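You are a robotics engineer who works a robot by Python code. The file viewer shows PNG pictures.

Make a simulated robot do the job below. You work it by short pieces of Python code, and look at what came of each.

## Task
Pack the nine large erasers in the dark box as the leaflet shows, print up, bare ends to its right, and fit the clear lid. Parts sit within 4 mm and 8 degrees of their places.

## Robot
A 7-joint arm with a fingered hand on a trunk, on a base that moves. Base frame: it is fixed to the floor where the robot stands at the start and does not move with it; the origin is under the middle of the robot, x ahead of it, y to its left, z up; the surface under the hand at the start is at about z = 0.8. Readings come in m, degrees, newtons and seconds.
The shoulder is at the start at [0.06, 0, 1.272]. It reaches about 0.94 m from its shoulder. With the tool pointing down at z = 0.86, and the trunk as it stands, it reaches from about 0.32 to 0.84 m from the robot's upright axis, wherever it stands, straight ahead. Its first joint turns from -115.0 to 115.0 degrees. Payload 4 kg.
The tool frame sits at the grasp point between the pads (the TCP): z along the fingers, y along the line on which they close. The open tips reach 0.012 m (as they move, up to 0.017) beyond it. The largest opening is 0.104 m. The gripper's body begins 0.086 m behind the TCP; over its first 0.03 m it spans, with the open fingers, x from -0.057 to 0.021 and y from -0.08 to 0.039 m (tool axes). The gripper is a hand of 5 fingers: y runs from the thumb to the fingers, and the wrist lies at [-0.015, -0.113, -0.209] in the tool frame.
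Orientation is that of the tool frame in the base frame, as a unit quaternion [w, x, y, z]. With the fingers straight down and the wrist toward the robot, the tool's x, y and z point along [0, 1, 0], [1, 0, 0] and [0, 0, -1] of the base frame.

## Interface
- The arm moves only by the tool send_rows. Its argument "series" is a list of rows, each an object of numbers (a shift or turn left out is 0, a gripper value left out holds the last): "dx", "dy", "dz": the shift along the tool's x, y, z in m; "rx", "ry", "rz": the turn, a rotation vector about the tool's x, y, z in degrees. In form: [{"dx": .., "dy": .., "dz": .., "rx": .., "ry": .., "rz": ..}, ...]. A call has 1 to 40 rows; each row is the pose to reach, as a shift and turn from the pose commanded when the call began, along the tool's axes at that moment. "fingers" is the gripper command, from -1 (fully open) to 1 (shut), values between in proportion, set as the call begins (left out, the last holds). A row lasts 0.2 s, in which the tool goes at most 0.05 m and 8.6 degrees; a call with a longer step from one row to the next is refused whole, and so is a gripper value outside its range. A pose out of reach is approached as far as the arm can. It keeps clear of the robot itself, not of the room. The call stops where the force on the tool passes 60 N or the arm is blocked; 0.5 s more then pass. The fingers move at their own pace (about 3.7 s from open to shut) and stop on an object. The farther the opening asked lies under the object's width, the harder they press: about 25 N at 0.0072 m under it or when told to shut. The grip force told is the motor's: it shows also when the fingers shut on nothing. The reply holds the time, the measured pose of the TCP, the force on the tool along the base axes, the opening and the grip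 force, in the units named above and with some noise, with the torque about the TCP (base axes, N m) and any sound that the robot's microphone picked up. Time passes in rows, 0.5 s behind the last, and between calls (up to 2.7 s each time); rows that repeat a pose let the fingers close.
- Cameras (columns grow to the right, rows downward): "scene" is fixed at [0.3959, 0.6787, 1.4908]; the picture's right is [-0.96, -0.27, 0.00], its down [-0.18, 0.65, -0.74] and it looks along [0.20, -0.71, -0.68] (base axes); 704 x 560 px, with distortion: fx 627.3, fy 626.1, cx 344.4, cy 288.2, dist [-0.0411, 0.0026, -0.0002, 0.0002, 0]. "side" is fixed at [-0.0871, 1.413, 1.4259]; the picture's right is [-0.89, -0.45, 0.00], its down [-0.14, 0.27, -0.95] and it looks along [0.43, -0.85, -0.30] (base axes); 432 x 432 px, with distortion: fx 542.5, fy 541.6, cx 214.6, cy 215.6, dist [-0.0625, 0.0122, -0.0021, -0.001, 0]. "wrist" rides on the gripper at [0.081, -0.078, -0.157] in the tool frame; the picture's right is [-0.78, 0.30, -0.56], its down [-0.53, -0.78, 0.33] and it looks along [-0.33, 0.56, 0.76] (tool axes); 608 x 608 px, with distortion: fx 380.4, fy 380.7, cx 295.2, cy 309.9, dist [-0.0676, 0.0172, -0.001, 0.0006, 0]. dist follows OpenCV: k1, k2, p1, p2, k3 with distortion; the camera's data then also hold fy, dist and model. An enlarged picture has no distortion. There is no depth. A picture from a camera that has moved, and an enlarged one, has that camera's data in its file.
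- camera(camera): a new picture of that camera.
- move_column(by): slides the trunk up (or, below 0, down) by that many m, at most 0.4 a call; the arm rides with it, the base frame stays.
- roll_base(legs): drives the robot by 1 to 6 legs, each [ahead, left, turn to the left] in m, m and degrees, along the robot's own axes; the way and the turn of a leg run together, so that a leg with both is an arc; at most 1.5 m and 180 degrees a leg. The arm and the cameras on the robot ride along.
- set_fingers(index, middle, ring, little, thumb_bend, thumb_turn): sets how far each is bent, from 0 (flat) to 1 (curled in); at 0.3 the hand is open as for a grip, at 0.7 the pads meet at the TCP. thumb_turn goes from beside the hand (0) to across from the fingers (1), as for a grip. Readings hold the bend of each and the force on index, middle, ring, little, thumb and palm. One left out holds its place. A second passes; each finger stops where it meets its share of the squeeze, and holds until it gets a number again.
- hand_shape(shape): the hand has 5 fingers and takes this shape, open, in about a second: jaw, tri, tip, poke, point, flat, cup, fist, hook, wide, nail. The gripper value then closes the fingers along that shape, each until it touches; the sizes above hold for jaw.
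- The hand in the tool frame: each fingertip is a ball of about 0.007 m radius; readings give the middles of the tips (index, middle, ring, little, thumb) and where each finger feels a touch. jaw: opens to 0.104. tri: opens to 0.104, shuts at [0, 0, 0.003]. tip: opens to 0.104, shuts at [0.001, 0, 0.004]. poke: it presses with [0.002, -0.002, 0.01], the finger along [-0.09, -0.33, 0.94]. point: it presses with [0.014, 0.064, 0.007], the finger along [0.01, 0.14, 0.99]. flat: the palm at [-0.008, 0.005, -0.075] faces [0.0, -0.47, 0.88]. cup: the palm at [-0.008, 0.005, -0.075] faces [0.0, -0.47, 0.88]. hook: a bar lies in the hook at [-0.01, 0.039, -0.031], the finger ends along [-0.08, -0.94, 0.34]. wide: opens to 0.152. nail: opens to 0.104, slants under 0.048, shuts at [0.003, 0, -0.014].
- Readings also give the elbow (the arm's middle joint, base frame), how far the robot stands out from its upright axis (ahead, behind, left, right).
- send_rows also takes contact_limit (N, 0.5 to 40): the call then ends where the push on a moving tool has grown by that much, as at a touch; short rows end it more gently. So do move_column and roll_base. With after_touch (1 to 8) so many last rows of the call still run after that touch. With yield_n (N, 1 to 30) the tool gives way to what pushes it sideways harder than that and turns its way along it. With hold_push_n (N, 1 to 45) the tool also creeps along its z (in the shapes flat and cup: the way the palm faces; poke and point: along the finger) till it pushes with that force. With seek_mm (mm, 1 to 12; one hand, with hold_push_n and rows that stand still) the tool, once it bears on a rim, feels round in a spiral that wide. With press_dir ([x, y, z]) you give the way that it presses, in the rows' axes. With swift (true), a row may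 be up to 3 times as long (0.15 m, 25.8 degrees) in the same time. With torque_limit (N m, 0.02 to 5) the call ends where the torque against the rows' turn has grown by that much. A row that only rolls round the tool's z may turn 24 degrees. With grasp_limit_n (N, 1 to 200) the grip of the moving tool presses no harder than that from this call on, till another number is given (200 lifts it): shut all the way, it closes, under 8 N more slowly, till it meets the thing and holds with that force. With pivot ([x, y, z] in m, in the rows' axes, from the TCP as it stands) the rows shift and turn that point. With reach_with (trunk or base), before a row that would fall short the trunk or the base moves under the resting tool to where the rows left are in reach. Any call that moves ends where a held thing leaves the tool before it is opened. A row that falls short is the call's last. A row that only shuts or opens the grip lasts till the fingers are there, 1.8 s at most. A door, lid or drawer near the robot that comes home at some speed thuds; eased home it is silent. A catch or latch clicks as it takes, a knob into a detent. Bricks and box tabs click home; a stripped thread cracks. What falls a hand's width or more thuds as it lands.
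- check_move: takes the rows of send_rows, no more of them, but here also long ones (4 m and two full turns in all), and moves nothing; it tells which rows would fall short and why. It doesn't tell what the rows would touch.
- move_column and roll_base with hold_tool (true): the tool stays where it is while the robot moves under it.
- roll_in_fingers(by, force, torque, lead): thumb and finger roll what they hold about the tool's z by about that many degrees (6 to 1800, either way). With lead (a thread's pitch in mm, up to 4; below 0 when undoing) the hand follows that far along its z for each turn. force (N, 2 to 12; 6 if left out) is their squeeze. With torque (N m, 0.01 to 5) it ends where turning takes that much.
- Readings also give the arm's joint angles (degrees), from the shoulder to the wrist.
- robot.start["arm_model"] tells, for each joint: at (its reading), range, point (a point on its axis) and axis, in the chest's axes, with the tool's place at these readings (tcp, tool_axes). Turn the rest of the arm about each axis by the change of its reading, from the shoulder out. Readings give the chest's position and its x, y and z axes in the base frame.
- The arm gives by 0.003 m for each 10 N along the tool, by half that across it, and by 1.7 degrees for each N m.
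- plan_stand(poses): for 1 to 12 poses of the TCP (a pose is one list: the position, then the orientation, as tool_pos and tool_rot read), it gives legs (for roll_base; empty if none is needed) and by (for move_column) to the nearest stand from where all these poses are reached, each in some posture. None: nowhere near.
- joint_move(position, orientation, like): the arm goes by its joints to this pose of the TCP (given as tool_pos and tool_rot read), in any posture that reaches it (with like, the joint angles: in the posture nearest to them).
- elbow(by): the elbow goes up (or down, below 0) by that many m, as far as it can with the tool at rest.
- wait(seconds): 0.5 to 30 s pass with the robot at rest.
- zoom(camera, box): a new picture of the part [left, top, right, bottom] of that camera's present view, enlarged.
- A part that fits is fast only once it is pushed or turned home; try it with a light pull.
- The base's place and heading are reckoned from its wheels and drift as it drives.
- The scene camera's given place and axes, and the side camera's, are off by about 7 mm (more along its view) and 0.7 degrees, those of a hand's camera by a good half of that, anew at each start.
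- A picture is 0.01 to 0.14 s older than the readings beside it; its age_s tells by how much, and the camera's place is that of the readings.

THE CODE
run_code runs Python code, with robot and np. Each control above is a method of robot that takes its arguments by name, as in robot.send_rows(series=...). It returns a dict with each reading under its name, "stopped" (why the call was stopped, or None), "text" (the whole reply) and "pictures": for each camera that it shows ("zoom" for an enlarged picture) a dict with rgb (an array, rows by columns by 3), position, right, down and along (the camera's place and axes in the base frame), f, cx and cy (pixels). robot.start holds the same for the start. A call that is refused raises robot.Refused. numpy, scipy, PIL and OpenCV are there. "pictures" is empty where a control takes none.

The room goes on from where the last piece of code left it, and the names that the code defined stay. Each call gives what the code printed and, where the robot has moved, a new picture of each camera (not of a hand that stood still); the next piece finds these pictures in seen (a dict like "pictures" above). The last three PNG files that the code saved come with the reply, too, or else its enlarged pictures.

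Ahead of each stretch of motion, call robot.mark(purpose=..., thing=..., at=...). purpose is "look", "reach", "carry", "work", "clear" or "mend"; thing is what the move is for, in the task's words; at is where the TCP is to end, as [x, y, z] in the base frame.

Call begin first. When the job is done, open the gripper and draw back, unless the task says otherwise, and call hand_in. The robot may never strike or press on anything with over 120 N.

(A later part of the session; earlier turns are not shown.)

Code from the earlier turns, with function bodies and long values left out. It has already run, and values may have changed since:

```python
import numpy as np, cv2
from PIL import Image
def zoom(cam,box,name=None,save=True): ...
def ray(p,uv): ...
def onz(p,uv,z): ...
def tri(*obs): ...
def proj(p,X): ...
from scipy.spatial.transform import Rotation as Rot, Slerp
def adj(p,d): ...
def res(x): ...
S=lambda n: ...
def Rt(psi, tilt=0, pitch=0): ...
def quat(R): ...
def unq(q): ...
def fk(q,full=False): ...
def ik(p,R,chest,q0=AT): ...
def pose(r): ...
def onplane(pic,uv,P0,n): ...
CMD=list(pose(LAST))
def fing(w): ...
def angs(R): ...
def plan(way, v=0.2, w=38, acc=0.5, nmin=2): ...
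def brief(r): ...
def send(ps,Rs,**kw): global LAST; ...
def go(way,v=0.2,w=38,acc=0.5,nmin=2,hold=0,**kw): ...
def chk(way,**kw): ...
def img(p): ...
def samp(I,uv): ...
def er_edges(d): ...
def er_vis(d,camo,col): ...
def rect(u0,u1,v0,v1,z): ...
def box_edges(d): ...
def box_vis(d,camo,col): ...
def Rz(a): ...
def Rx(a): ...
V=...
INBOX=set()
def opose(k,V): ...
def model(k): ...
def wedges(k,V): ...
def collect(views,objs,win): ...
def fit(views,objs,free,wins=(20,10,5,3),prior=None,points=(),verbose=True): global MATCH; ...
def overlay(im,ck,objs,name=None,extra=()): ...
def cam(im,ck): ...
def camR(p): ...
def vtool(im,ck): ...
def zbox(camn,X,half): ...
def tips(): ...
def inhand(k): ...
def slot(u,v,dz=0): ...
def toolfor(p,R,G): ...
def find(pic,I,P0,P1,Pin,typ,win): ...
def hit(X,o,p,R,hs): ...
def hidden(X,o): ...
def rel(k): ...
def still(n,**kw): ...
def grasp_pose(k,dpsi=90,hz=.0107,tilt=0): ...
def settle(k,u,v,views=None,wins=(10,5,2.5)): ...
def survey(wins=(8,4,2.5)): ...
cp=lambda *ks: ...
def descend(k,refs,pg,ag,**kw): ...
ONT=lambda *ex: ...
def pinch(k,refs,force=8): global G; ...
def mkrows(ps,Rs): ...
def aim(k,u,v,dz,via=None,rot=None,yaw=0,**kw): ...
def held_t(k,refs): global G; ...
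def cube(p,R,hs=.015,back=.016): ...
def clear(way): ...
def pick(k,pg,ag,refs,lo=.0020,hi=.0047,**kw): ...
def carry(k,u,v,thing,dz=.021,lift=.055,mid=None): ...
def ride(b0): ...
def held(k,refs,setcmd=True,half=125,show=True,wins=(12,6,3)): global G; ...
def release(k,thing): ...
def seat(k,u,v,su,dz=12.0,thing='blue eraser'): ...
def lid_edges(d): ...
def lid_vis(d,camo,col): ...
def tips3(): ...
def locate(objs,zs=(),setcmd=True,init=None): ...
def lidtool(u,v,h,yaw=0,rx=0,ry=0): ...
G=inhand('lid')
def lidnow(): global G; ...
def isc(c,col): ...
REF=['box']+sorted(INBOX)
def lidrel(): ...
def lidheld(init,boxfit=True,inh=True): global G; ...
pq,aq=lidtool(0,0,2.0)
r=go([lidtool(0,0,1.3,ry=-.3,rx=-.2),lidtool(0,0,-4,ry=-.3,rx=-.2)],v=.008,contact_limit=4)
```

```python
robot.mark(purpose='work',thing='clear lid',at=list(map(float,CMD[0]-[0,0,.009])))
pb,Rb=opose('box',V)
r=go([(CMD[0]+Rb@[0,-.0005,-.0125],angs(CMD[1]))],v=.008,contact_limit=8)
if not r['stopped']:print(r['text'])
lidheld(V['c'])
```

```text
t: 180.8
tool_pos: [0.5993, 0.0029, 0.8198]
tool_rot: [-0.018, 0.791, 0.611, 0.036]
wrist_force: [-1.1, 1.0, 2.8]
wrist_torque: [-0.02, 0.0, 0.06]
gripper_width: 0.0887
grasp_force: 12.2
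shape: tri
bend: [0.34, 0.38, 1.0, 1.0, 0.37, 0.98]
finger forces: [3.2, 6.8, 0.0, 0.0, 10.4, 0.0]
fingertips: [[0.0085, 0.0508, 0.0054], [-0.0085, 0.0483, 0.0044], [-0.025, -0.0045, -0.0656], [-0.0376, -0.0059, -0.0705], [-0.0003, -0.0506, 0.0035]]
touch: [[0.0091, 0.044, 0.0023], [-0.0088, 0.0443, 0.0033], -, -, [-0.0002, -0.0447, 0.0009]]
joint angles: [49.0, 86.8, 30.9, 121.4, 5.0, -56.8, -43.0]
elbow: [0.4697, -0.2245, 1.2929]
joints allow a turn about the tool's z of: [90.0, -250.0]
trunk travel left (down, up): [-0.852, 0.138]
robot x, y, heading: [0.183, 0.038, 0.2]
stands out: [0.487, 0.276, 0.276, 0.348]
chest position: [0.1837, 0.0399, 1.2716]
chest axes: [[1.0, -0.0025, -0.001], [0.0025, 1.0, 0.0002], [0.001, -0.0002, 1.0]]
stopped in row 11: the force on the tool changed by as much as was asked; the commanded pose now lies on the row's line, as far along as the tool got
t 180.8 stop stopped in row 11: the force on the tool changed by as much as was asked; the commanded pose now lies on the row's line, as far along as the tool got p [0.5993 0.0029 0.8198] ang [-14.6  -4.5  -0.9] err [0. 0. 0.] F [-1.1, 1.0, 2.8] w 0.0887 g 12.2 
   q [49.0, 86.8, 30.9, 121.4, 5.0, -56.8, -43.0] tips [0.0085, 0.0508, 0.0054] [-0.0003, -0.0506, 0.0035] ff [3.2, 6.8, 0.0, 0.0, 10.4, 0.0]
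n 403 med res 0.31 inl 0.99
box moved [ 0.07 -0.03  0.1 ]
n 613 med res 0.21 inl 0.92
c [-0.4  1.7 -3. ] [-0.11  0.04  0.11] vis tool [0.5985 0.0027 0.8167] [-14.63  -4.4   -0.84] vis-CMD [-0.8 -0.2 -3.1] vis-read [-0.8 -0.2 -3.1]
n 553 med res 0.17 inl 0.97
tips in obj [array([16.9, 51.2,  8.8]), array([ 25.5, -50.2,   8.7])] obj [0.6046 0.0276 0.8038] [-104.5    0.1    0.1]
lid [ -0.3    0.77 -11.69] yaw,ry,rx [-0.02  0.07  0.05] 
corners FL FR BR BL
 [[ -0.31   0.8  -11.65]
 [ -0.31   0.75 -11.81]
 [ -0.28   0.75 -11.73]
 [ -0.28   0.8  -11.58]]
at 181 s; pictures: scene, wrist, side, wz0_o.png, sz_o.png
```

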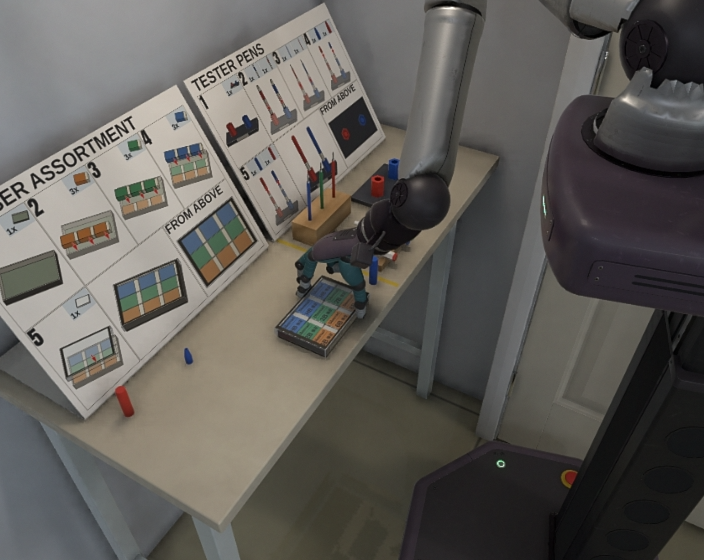

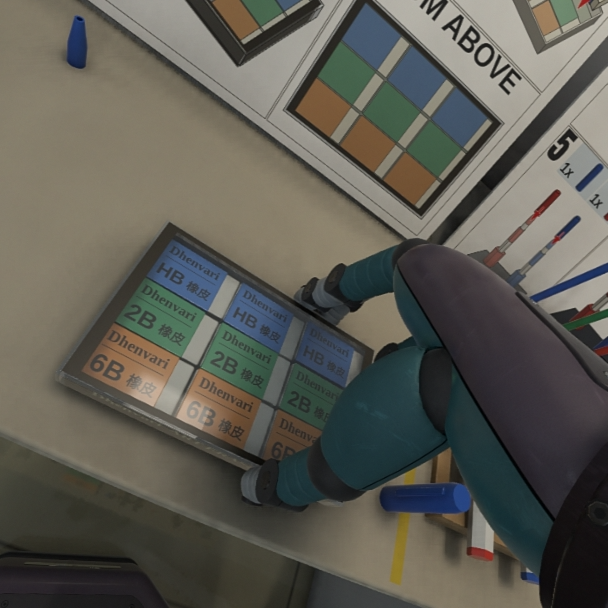

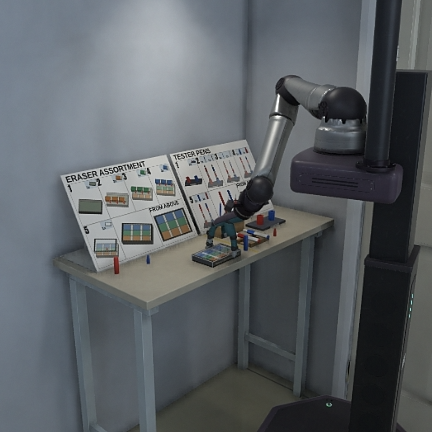

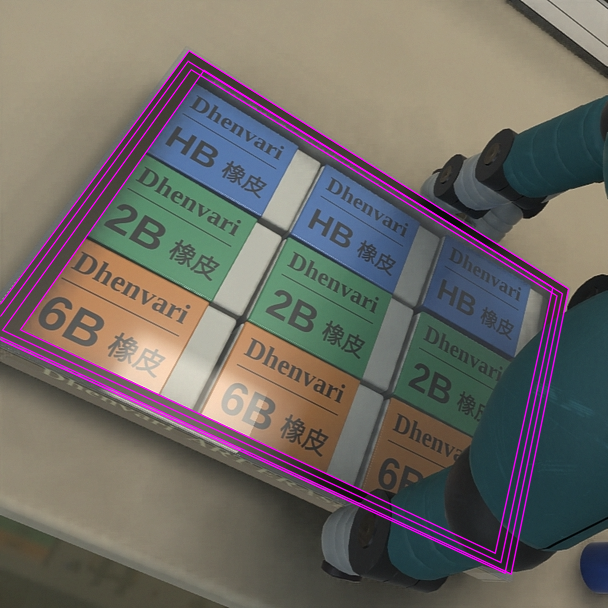

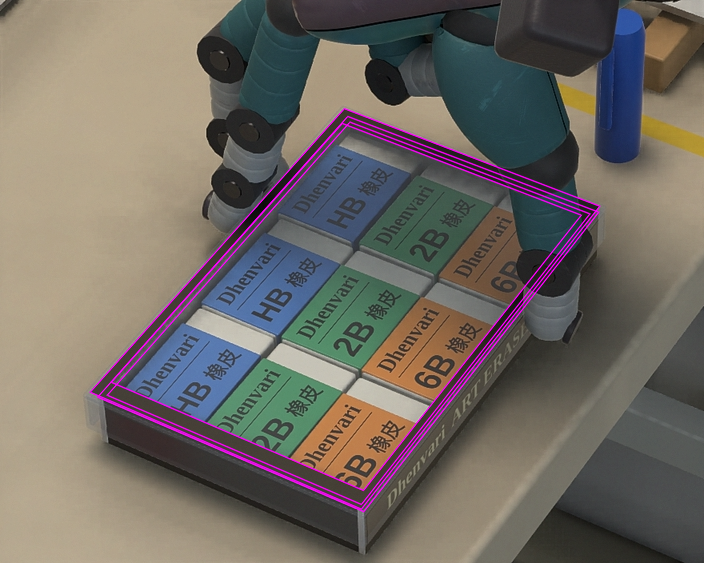

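```python
dn=list(map(float,CMD[1].T@[0,0,-1]));tgt=CMD[0]+Rb@[.0002,-.0006,0]
r=robot.send_rows(series=mkrows([tgt]*7,[CMD[1]]*7),hold_push_n=18,press_dir=dn,grasp_limit_n=22,fingers=1);LAST=r;print(r['text'])
lidheld(V['c'],inh=False)
```

```text
t: 182.4
tool_pos: [0.5982, 0.0015, 0.8175]
tool_rot: [-0.016, 0.791, 0.61, 0.038]
wrist_force: [0.2, -1.2, 16.5]
mean force: [0.31, -0.03, 14.88]
wrist_torque: [-0.01, -0.05, -0.04]
gripper_width: 0.0885
grasp_force: 21.6
shape: tri
bend: [0.35, 0.39, 1.0, 1.0, 0.37, 0.98]
finger forces: [11.0, 10.8, 0.1, 0.1, 20.0, 0.0]
fingertips: [[0.0082, 0.0498, 0.0066], [-0.0082, 0.0487, 0.0036], [-0.025, -0.0045, -0.0656], [-0.0376, -0.0059, -0.0705], [-0.0003, -0.0506, 0.0035]]
touch: [[0.0079, 0.0444, 0.001], [-0.0084, 0.0444, 0.0036], -, -, [0.0005, -0.0456, 0.0]]
joint angles: [49.0, 87.2, 30.7, 121.1, 4.5, -57.1, -42.7]
elbow: [0.4683, -0.2265, 1.29]
joints allow a turn about the tool's z of: [80.0, -250.0]
trunk travel left (down, up): [-0.852, 0.138]
robot x, y, heading: [0.183, 0.0379, 0.2]
stands out: [0.486, 0.276, 0.276, 0.348]
chest position: [0.1822, 0.0395, 1.2732]
chest axes: [[1.0, -0.0025, -0.0004], [0.0025, 1.0, 0.0002], [0.0004, -0.0002, 1.0]]
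n 403 med res 0.41 inl 0.96
box moved [-0.14 -0.01  0.09]
n 604 med res 0.31 inl 0.92
c [-0.7  0.4 -2.2] [-0.05 -0.06  0.06] vis tool [0.5987 0.0026 0.8154] [-14.67  -4.4   -1.24] vis-CMD [ 0.2 -0.1 -1.2] vis-read [ 0.5  1.1 -2.1]
n 531 med res 0.17 inl 0.99
tips in obj [array([17.1, 50.7,  7. ]), array([ 25.2, -49.8,   7.4])] obj [0.6044 0.0274 0.8035] [-104.4    0.     0.1]
lid [ -0.17   0.71 -12.01] yaw,ry,rx [-0.02  0.03  0.07] 
corners FL FR BR BL
 [[ -0.19   0.73 -12.03]
 [ -0.19   0.69 -12.1 ]
 [ -0.16   0.69 -11.98]
 [ -0.16   0.73 -11.92]]
at 182 s; pictures: scene, wrist, side, wz0_o.png, sz_o.png
```

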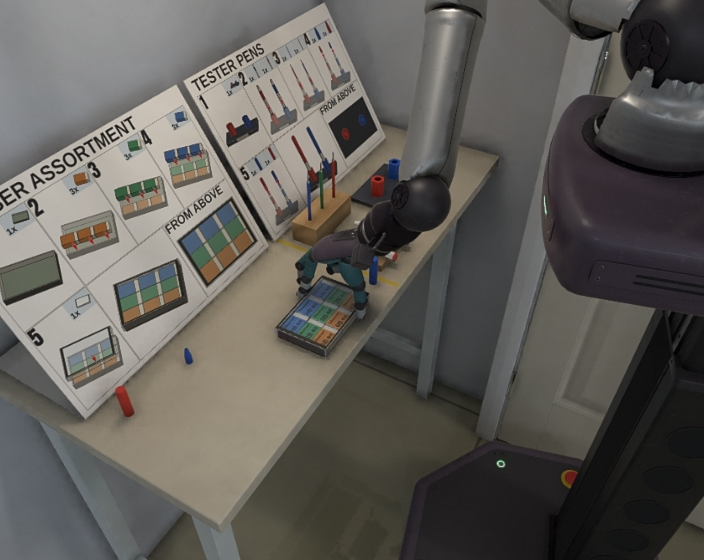

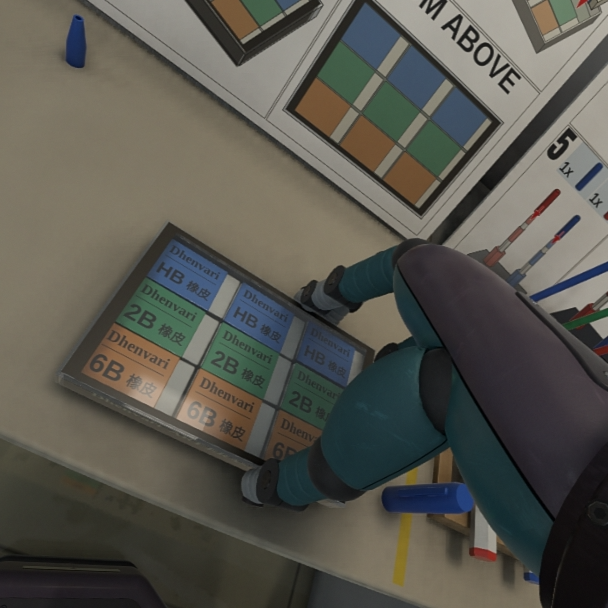

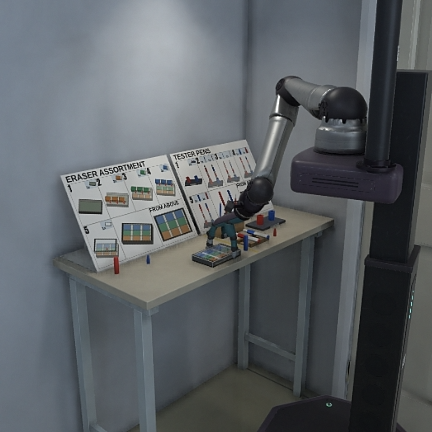

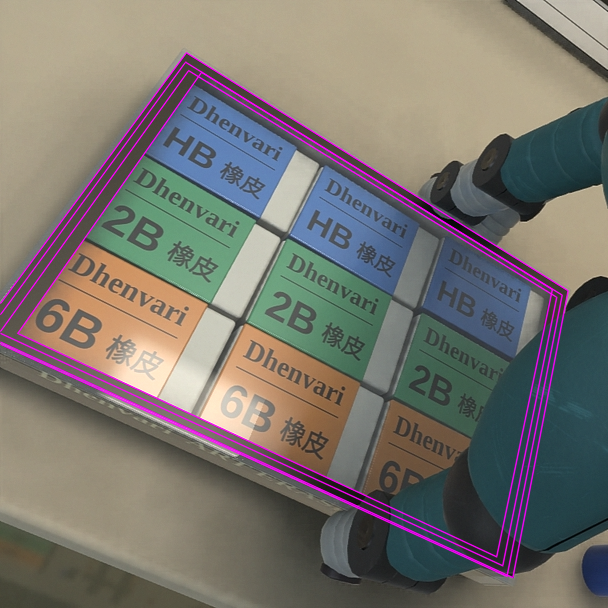

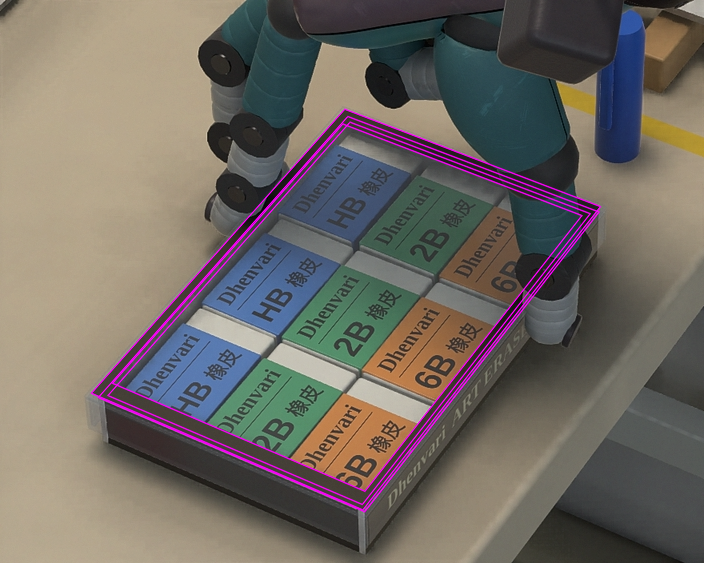

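```python
r=go([(CMD[0]+[0,0,.0075],angs(CMD[1]))],v=.012,hold=3);print(r.get('mean force'))
lidheld(V['c'],inh=False)
```

```text
t 184.3 stop None p [0.5987 0.0026 0.8203] ang [-14.7  -4.5  -1. ] err [-0.   0.  -2.6] F [0.5, 0.1, 2.9] w 0.0887 g 22.2 
   q [49.0, 86.7, 30.7, 121.5, 4.7, -57.0, -42.7] tips [0.0082, 0.0498, 0.0066] [-0.0003, -0.0506, 0.0035] ff [9.1, 11.3, 0.0, 0.0, 19.4, 0.0]
[0.55, -0.05, 2.46]
n 315 med res 0.13 inl 0.99
box moved [-0.04 -0.08 -0.13]
n 489 med res 0.2 inl 0.92
c [-0.4  1.9 -2.5] [-0.05 -0.02  0.07] vis tool [0.5977 0.0029 0.8174] [-14.61  -4.44  -0.96] vis-CMD [-1.   0.3 -5.5] vis-read [-1.   0.3 -2.9]
n 531 med res 0.22 inl 0.91
tips in obj [array([16.8, 50.6,  8.5]), array([ 25.2, -49.9,   9. ])] obj [0.6034 0.0276 0.8039] [-104.5   -0.    -0.1]
lid [ -0.15  -0.26 -11.55] yaw,ry,rx [ 0.02 -0.03 -0.11] 
corners FL FR BR BL
 [[ -0.14  -0.29 -11.51]
 [ -0.14  -0.24 -11.43]
 [ -0.17  -0.24 -11.59]
 [ -0.17  -0.29 -11.67]]
at 184 s; pictures: scene, wrist, side, wz0_o.png, sz_o.png
```

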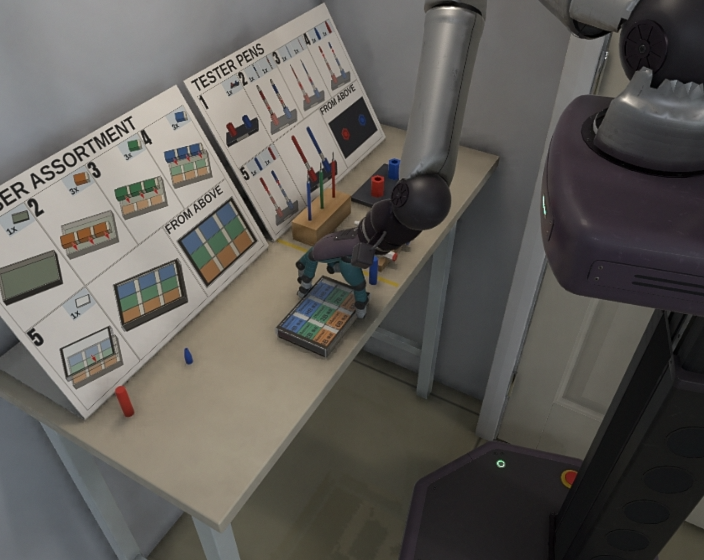

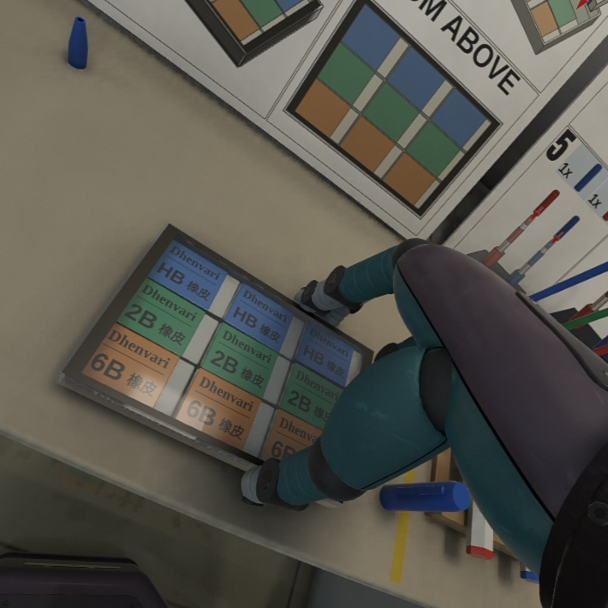

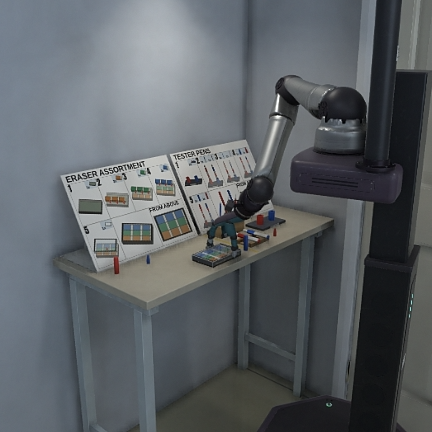

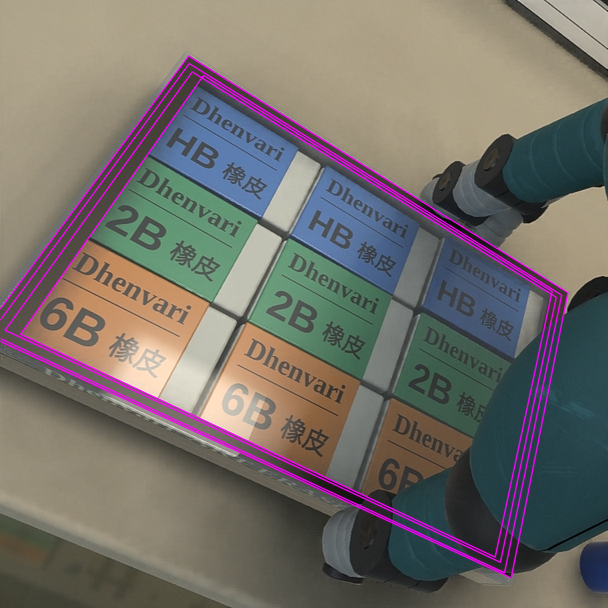

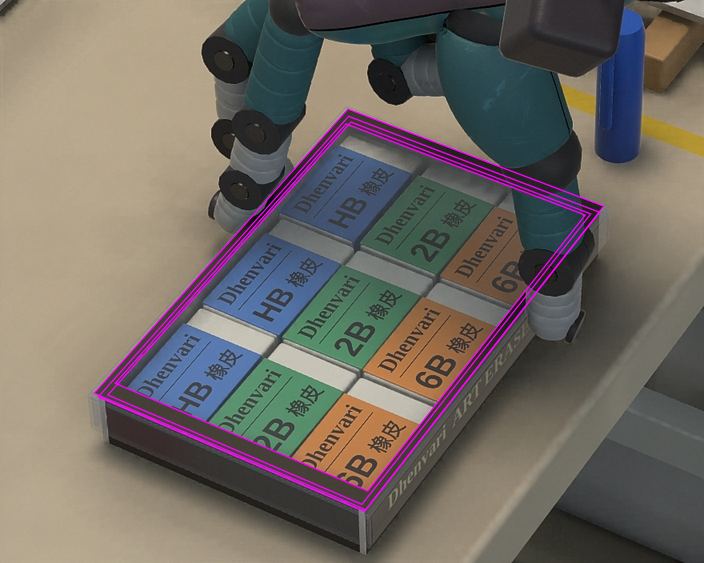

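```python
z0=LAST['tool_pos'][2]
r=robot.send_rows(series=mkrows([CMD[0]]*7,[CMD[1]]*7),hold_push_n=27,press_dir=dn,grasp_limit_n=30,fingers=1);LAST=r;print(r['text'])
lidheld(V['c'],inh=False)
F=r['wrist_force'][2]
r=go([(CMD[0]+[0,0,F*.00053+.002],angs(CMD[1]))],v=.02,hold=3);print(r.get('mean force'))
lidheld(V['c'],inh=False,boxfit=False)
```

```text
t: 185.9
tool_pos: [0.5991, 0.0031, 0.8185]
tool_rot: [-0.014, 0.791, 0.611, 0.04]
wrist_force: [-0.4, -1.3, 26.8]
mean force: [-0.52, -0.53, 19.82]
wrist_torque: [0.02, -0.12, -0.05]
gripper_width: 0.0875
grasp_force: 25.1
shape: tri
bend: [0.35, 0.39, 1.0, 1.0, 0.38, 0.98]
finger forces: [15.4, 12.5, 0.0, 0.1, 25.8, 0.0]
fingertips: [[0.009, 0.05, 0.005], [-0.0092, 0.0483, 0.0041], [-0.025, -0.0045, -0.0656], [-0.0376, -0.0059, -0.0705], [-0.0003, -0.0506, 0.0035]]
touch: [[0.0085, 0.0432, -0.0008], [-0.0078, 0.0429, 0.0042], -, -, [0.0002, -0.0463, -0.0007]]
joint angles: [48.8, 87.4, 30.5, 121.0, 3.9, -57.4, -42.3]
elbow: [0.4711, -0.2226, 1.2897]
joints allow a turn about the tool's z of: [80.0, -250.0]
trunk travel left (down, up): [-0.852, 0.138]
robot x, y, heading: [0.183, 0.0379, 0.2]
stands out: [0.486, 0.276, 0.276, 0.348]
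chest position: [0.181, 0.039, 1.2728]
chest axes: [[1.0, -0.0025, 0.0003], [0.0025, 1.0, 0.0002], [-0.0003, -0.0002, 1.0]]
n 317 med res 0.14 inl 0.99
box moved [0.03 0.23 0.04]
n 515 med res 0.23 inl 0.9
c [-0.3  0.5 -1.9] [-0.06  0.    0.11] vis tool [0.598  0.0032 0.8149] [-14.57  -4.6   -1.52] vis-CMD [ 0.3  0.3 -2.6] vis-read [-1.1  0.1 -3.6]
n 516 med res 0.17 inl 0.95
tips in obj [array([16.4, 51.2,  8. ]), array([ 25.3, -49.4,   6.1])] obj [0.6033 0.0282 0.804 ] [-104.4    0.1   -0.1]
lid [ -0.55  -0.45 -11.54] yaw,ry,rx [ 0.08  0.1  -0.06] 
corners FL FR BR BL
 [[ -0.49  -0.54 -11.38]
 [ -0.49  -0.37 -11.61]
 [ -0.6   -0.37 -11.7 ]
 [ -0.6   -0.54 -11.46]]
t 188.0 stop None p [0.5982 0.0029 0.8236] ang [-14.6  -4.4  -0.8] err [ 0.2 -0.3 -7.5] F [-0.2, -0.3, 0.4] w 0.0887 g 24.9 
   q [48.8, 86.0, 30.6, 122.1, 5.1, -56.9, -42.3] tips [0.0089, 0.0492, 0.0068] [-0.0007, -0.0498, 0.003] ff [13.0, 11.7, 0.0, 0.1, 24.3, 0.0]
[0.31, -0.11, 0.0]
n 566 med res 0.31 inl 0.87
c [ 0.   0.7 -1.5] [-0.05 -0.01  0.13] vis tool [0.5971 0.0026 0.8202] [-14.62  -4.46  -0.84] vis-CMD [ -0.9  -0.6 -10.9] vis-read [-1.1 -0.3 -3.4]
n 537 med res 0.49 inl 0.94
tips in obj [array([16.4, 50.3,  8.8]), array([ 26. , -48.8,   9.2])] obj [0.6025 0.0275 0.806 ] [-104.5   -1.7   -0.5]
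lid [ 0.4  -1.08 -9.49] yaw,ry,rx [-0.06 -1.68 -0.53] 
corners FL FR BR BL
 [[  0.37  -1.01 -11.06]
 [  0.31  -1.15  -7.13]
 [  0.43  -1.15  -7.92]
 [  0.48  -1.01 -11.86]]
at 188 s; pictures: scene, wrist, side, wz0_o.png, sz_o.png
```

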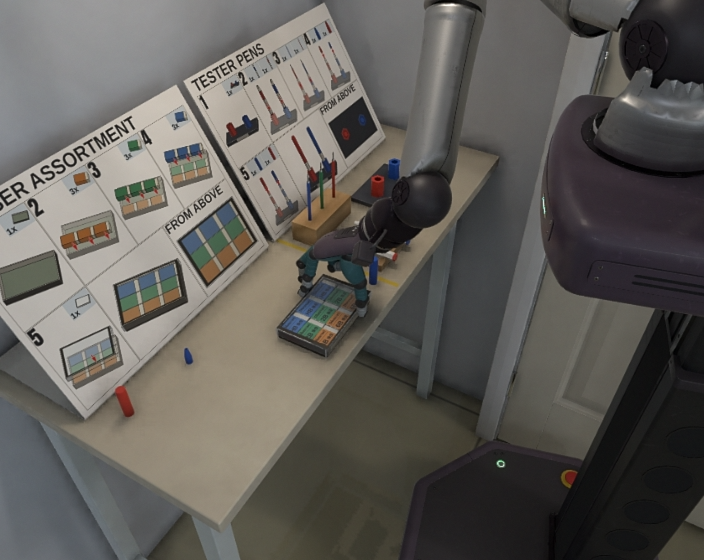

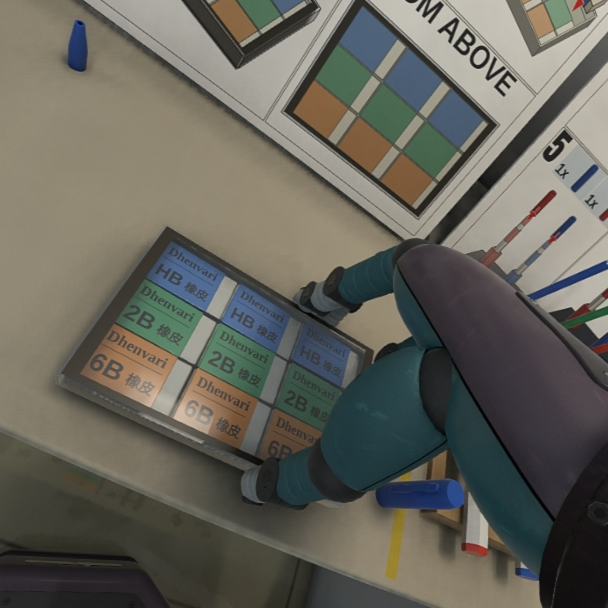

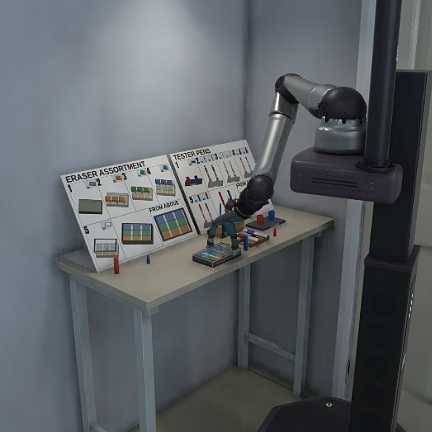

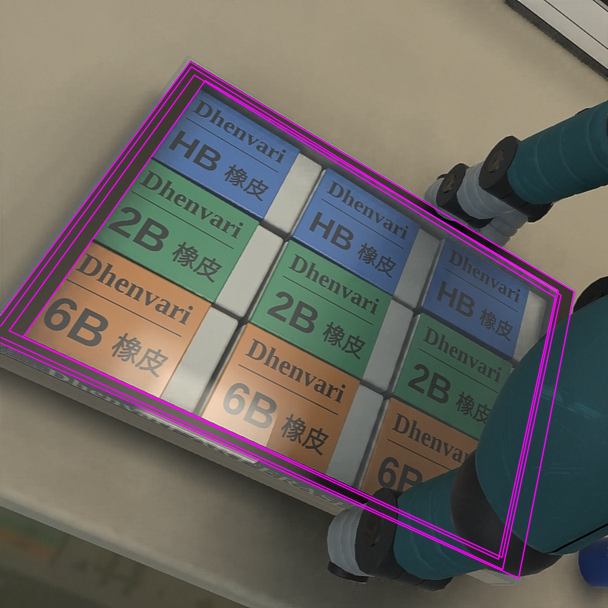

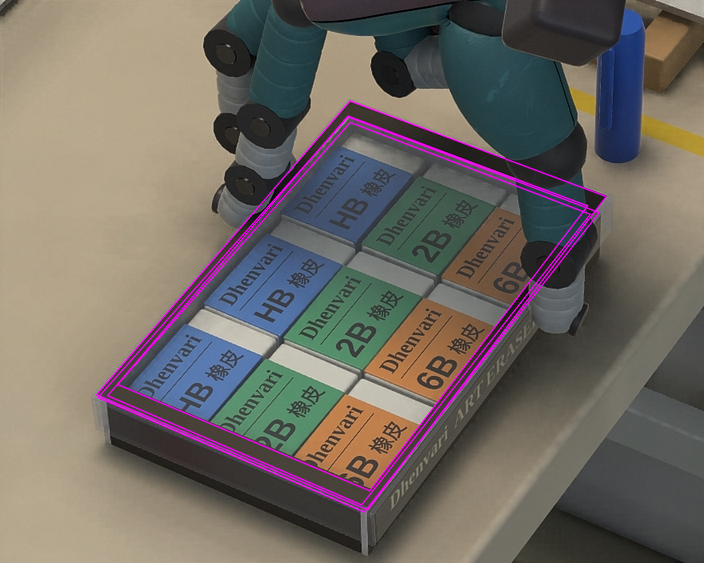

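```python
r=go([(CMD[0]+Rb@[0,.0005,-.0075],angs(CMD[1]))],v=.012,contact_limit=10)
lidheld(V['c'],inh=False)
robot.mark(purpose='clear',thing='clear lid',at=list(map(float,CMD[0]+[-.02,0,.14])))
still(2,fingers=-1)
go([(CMD[0]+[0,0,.07],angs(CMD[1])),(CMD[0]+[-.02,0,.14],(-14.6,0))],v=.15)
```

```text
t 189.5 stop None p [0.5981 0.0038 0.8185] ang [-14.6  -4.5  -1.1] err [0.5 1.3 5.8] F [-2.6, -0.4, 8.2] w 0.0885 g 24.8 
   q [48.5, 86.9, 30.4, 121.4, 4.5, -57.3, -42.1] tips [0.0089, 0.0492, 0.0068] [0.0003, -0.0506, 0.0029] ff [14.4, 11.0, 0.1, 0.1, 26.3, 0.1]
n 312 med res 0.14 inl 0.96
box moved [-0.35  0.23 -0.05]
n 519 med res 0.25 inl 0.9
c [-1.2  2.2 -2.2] [-0.02 -0.02  0.01] vis tool [0.5976 0.0038 0.8165] [-14.57  -4.5   -1.26] vis-CMD [-0.   1.3  3.9] vis-read [-0.5  0.  -2. ]
n 528 med res 0.2 inl 0.97
tips in obj [array([16.4, 50.4,  7.7]), array([ 24.7, -49.5,   8.6])] obj [0.6029 0.0288 0.804 ] [-104.4    0.1   -0.1]
lid [ -0.86  -0.66 -11.54] yaw,ry,rx [ 0.16  0.15 -0.07] 
corners FL FR BR BL
 [[ -0.75  -0.84 -11.31]
 [ -0.75  -0.48 -11.66]
 [ -0.98  -0.48 -11.77]
 [ -0.98  -0.84 -11.42]]
t 192.8 stop None p [0.6001 0.004  0.8199] ang [-14.5  -4.7  -1.3] err [2.5 0.2 3.4] F [0.5, 0.6, -0.8] w 0.0973 g 0.0 
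   q [48.4, 86.8, 30.4, 121.5, 4.4, -57.4, -41.9] tips [0.0089, 0.0586, 0.0034] [0.0, -0.0587, 0.0011] ff [0.0, 0.1, 0.0, 0.1, 0.0, 0.0]
t 195.1 stop None p [0.5811 0.005  0.9551] ang [-15.1  -0.1   0.5] err [ 3.5  1.2 -1.4] F [-0.4, -0.1, 0.6] w 0.0973 g 0.0 
   q [48.2, 59.5, 41.4, 138.3, 28.2, -53.1, -46.6] tips [0.0089, 0.0586, 0.0034] [0.0, -0.0587, 0.0011] ff [0.1, 0.0, 0.1, 0.1, 0.1, 0.1]
at 195 s; pictures: scene, wrist, side, wz0_o.png, sz_o.png
```

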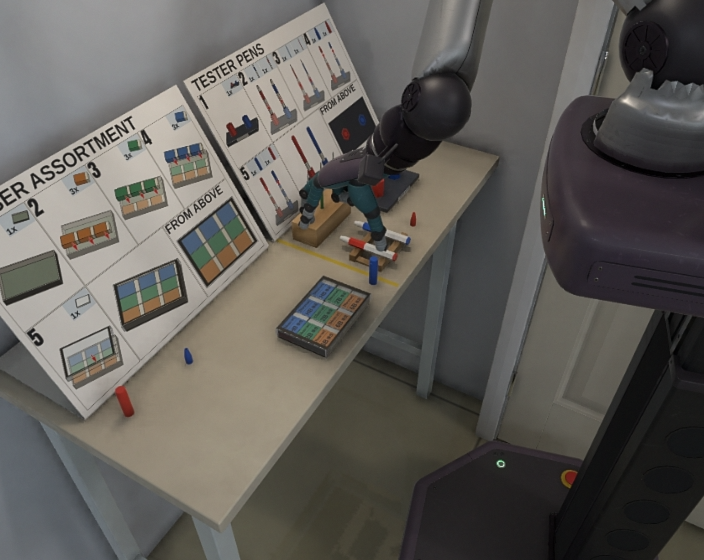

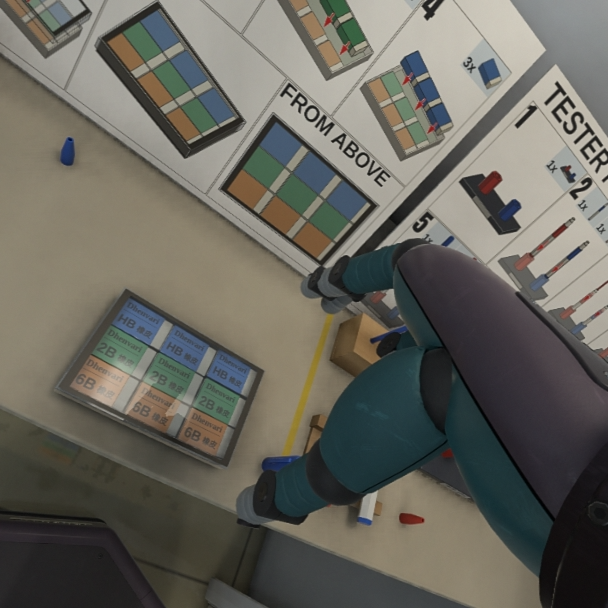

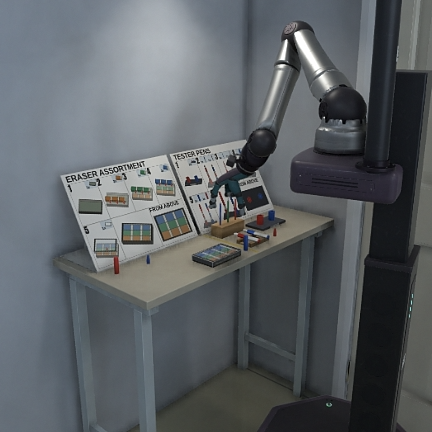

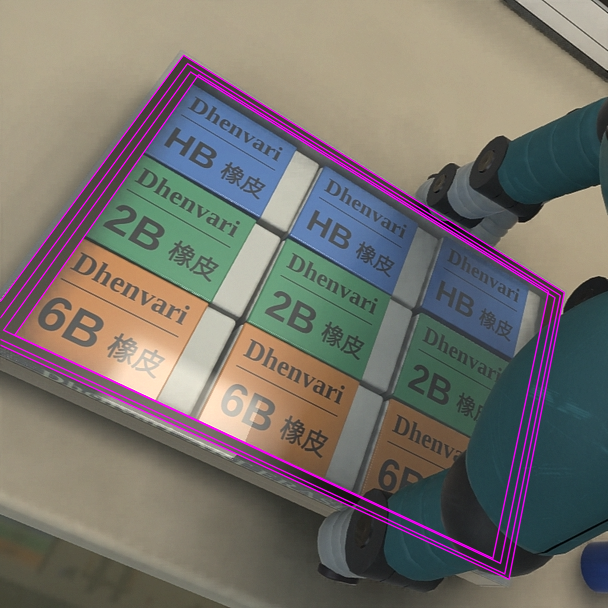

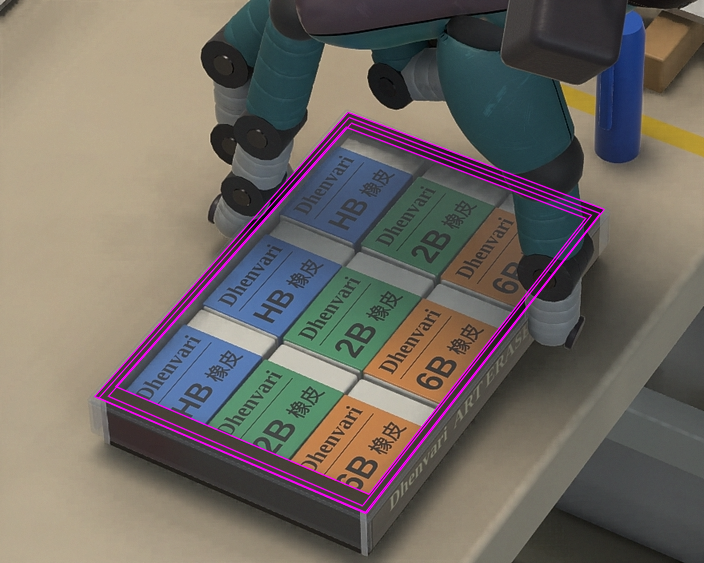

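```python
lidheld(V['c'],inh=False)
pb,Rb=opose('box',V);zoom('wrist',zbox('wrist',pb+[0,0,.015],115),'fw',0);ks=sorted(INBOX)
fit([('fw','c'),('sz','scene')],ks,ks,wins=(3,2))
for j in ks:
    a,b=rel(j);nom=np.round(a[:2]/[43.3,27.2])*[43.3,27.2];print(j,nom,(a[:2]-nom).round(1),b[0].round(1))
zoom('wrist',zbox('wrist',pb+[0,0,.015],115),'f1');zoom('side',[185,230,250,285],'f2')
a=robot.start['pictures']['side']['rgb'][170:320,50:340];b=robot.camera(camera='side')['pictures']['side']['rgb'][170:320,50:340]
Image.fromarray(np.vstack([a,b])).resize((870,900),Image.BICUBIC).save('f3.png')
```

```text
n 341 med res 0.14 inl 0.99
box moved [ 0.09 -0.05  0.  ]
n 369 med res 0.84 inl 0.82
c [-2.3  1.8  2.8] [-0.   -0.04  0.05] vis tool [0.5779 0.0051 0.9587] [-15.11  -0.11   0.55] vis-CMD [0.3 1.2 2.2] vis-read [-3.2  0.1  3.6]
n 392 med res 0.12 inl 0.95
tips in obj [array([ 22.3,  41.7, 147.1]), array([ 30.3, -75.6, 149.5])] obj [0.6007 0.0299 0.8078] [-104.6   -0.4   -0.4]
lid [-1.33 -3.16 -7.66] yaw,ry,rx [-0.13 -0.39 -0.44] 
corners FL FR BR BL
 [[-1.43 -3.01 -7.79]
 [-1.44 -3.32 -6.87]
 [-1.24 -3.32 -7.53]
 [-1.23 -3.01 -8.45]]
n 557 med res 0.33 inl 0.93
B1 [ 0.  27.2] [ 0.2 -1.4] -0.9
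B2 [-43.3  27.2] [ 0.8 -1. ] 0.1
B3 [43.3 27.2] [ 0.1 -0.1] -0.1
G1 [-43.3  -0. ] [ 0.7 -1.2] -0.4
G2 [43.3 -0. ] [ 0.6 -0.9] -0.3
G3 [ 0. -0.] [ 0.1 -1.2] 0.7
O1 [-43.3 -27.2] [-0.2 -0.4] -0.1
O2 [ -0.  -27.2] [-0.  -0.4] -0.1
O3 [ 43.3 -27.2] [ 0.4 -0.1] 0.4
at 203 s; pictures: f1.png, f2.png, f3.png
```

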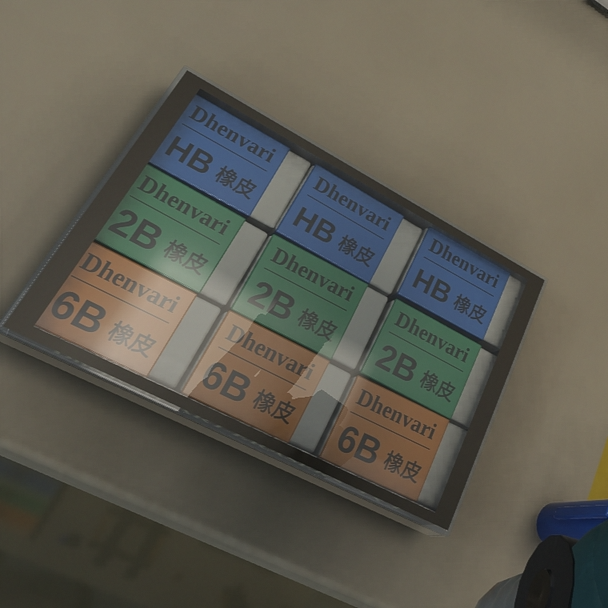

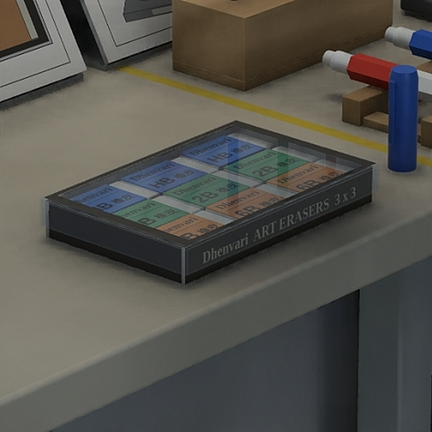

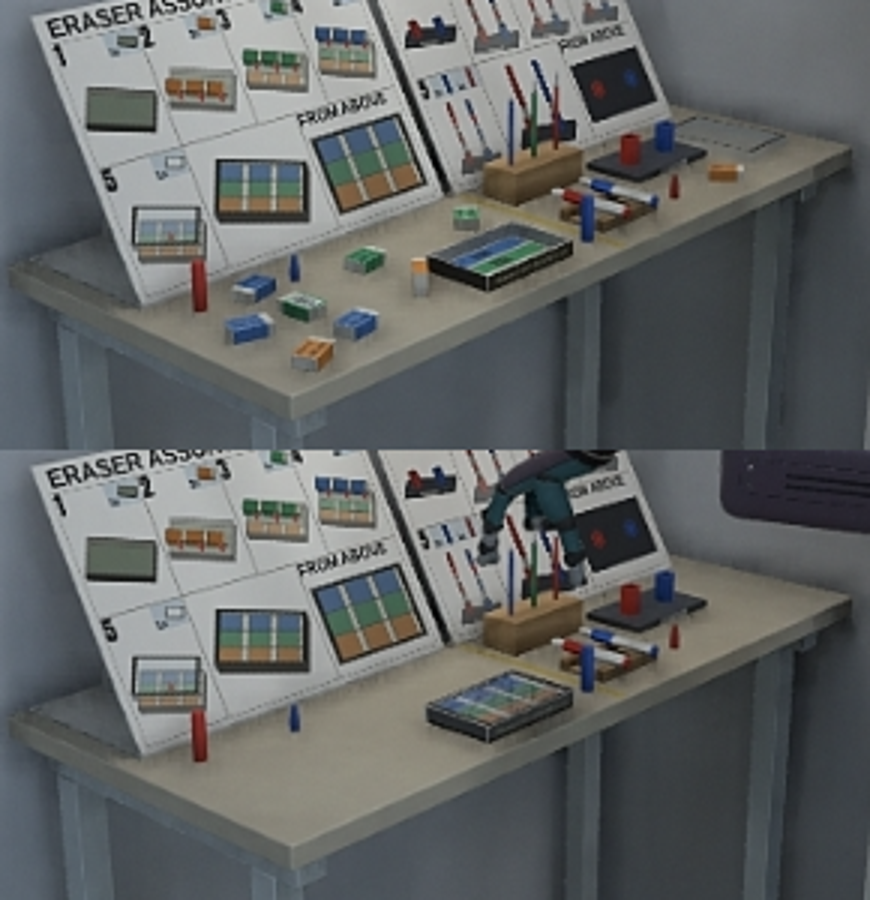

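```python
for h0 in(-7.7,-11.6):
    V['lid']=np.r_[pb+Rb@[-.001,-.003 if h0>-9 else -.0006,V['bd'][2]+h0/1000],Rot.from_matrix(Rb).as_rotvec()]
    fit([('sz','scene')],['lid'],['lid'],wins=(20,10,4,2));t,e,c=lidrel();print('scene only from',h0,t.round(2),e.round(2))
V['c']=np.array([-.001,.002,-.0022,0,0,0]);fit([('fw','c')],ks,['c'],wins=(8,4,2),prior=cp('c'));print(V['c'])
fit([('fw','c'),('sz','scene')],['lid'],['lid'],wins=(5,2.5));t,e,c=lidrel();print('both',t.round(2),e.round(2),c[:,2].round(2),[(m[0],len(m[3])) for m in MATCH])
overlay('fw','c',['lid']+ks);overlay('sz','scene',['lid'])
print(V['box'])
```

```text
n 355 med res 0.05 inl 0.99
scene only from -7.7 [ -0.71  -1.24 -11.1 ] [0.12 0.09 0.07]
n 355 med res 0.05 inl 0.99
scene only from -11.6 [ -0.66  -1.21 -11.16] [0.12 0.08 0.07]
n 258 med res 0.37 inl 0.95
[-0.0004  0.0004 -0.0015 -0.0005  0.0004  0.0014]
n 666 med res 0.15 inl 0.99
both [ -0.44  -1.11 -11.35] [0.04 0.03 0.11] [-11.4  -11.47 -11.31 -11.24] [('fw', 311), ('sz', 355)]
[ 0.6034  0.0278 -1.8242]
at 203 s; pictures: fw_o.png, sz_o.png
```

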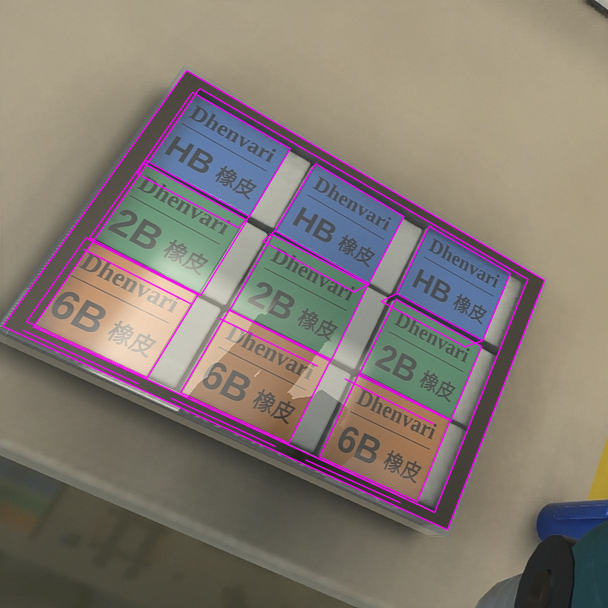

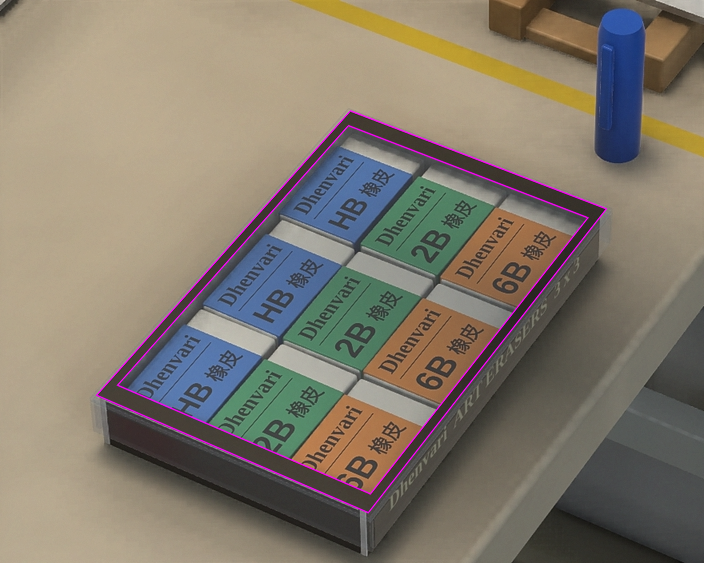

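Request:
hand_in()

```text
Handed in.
```

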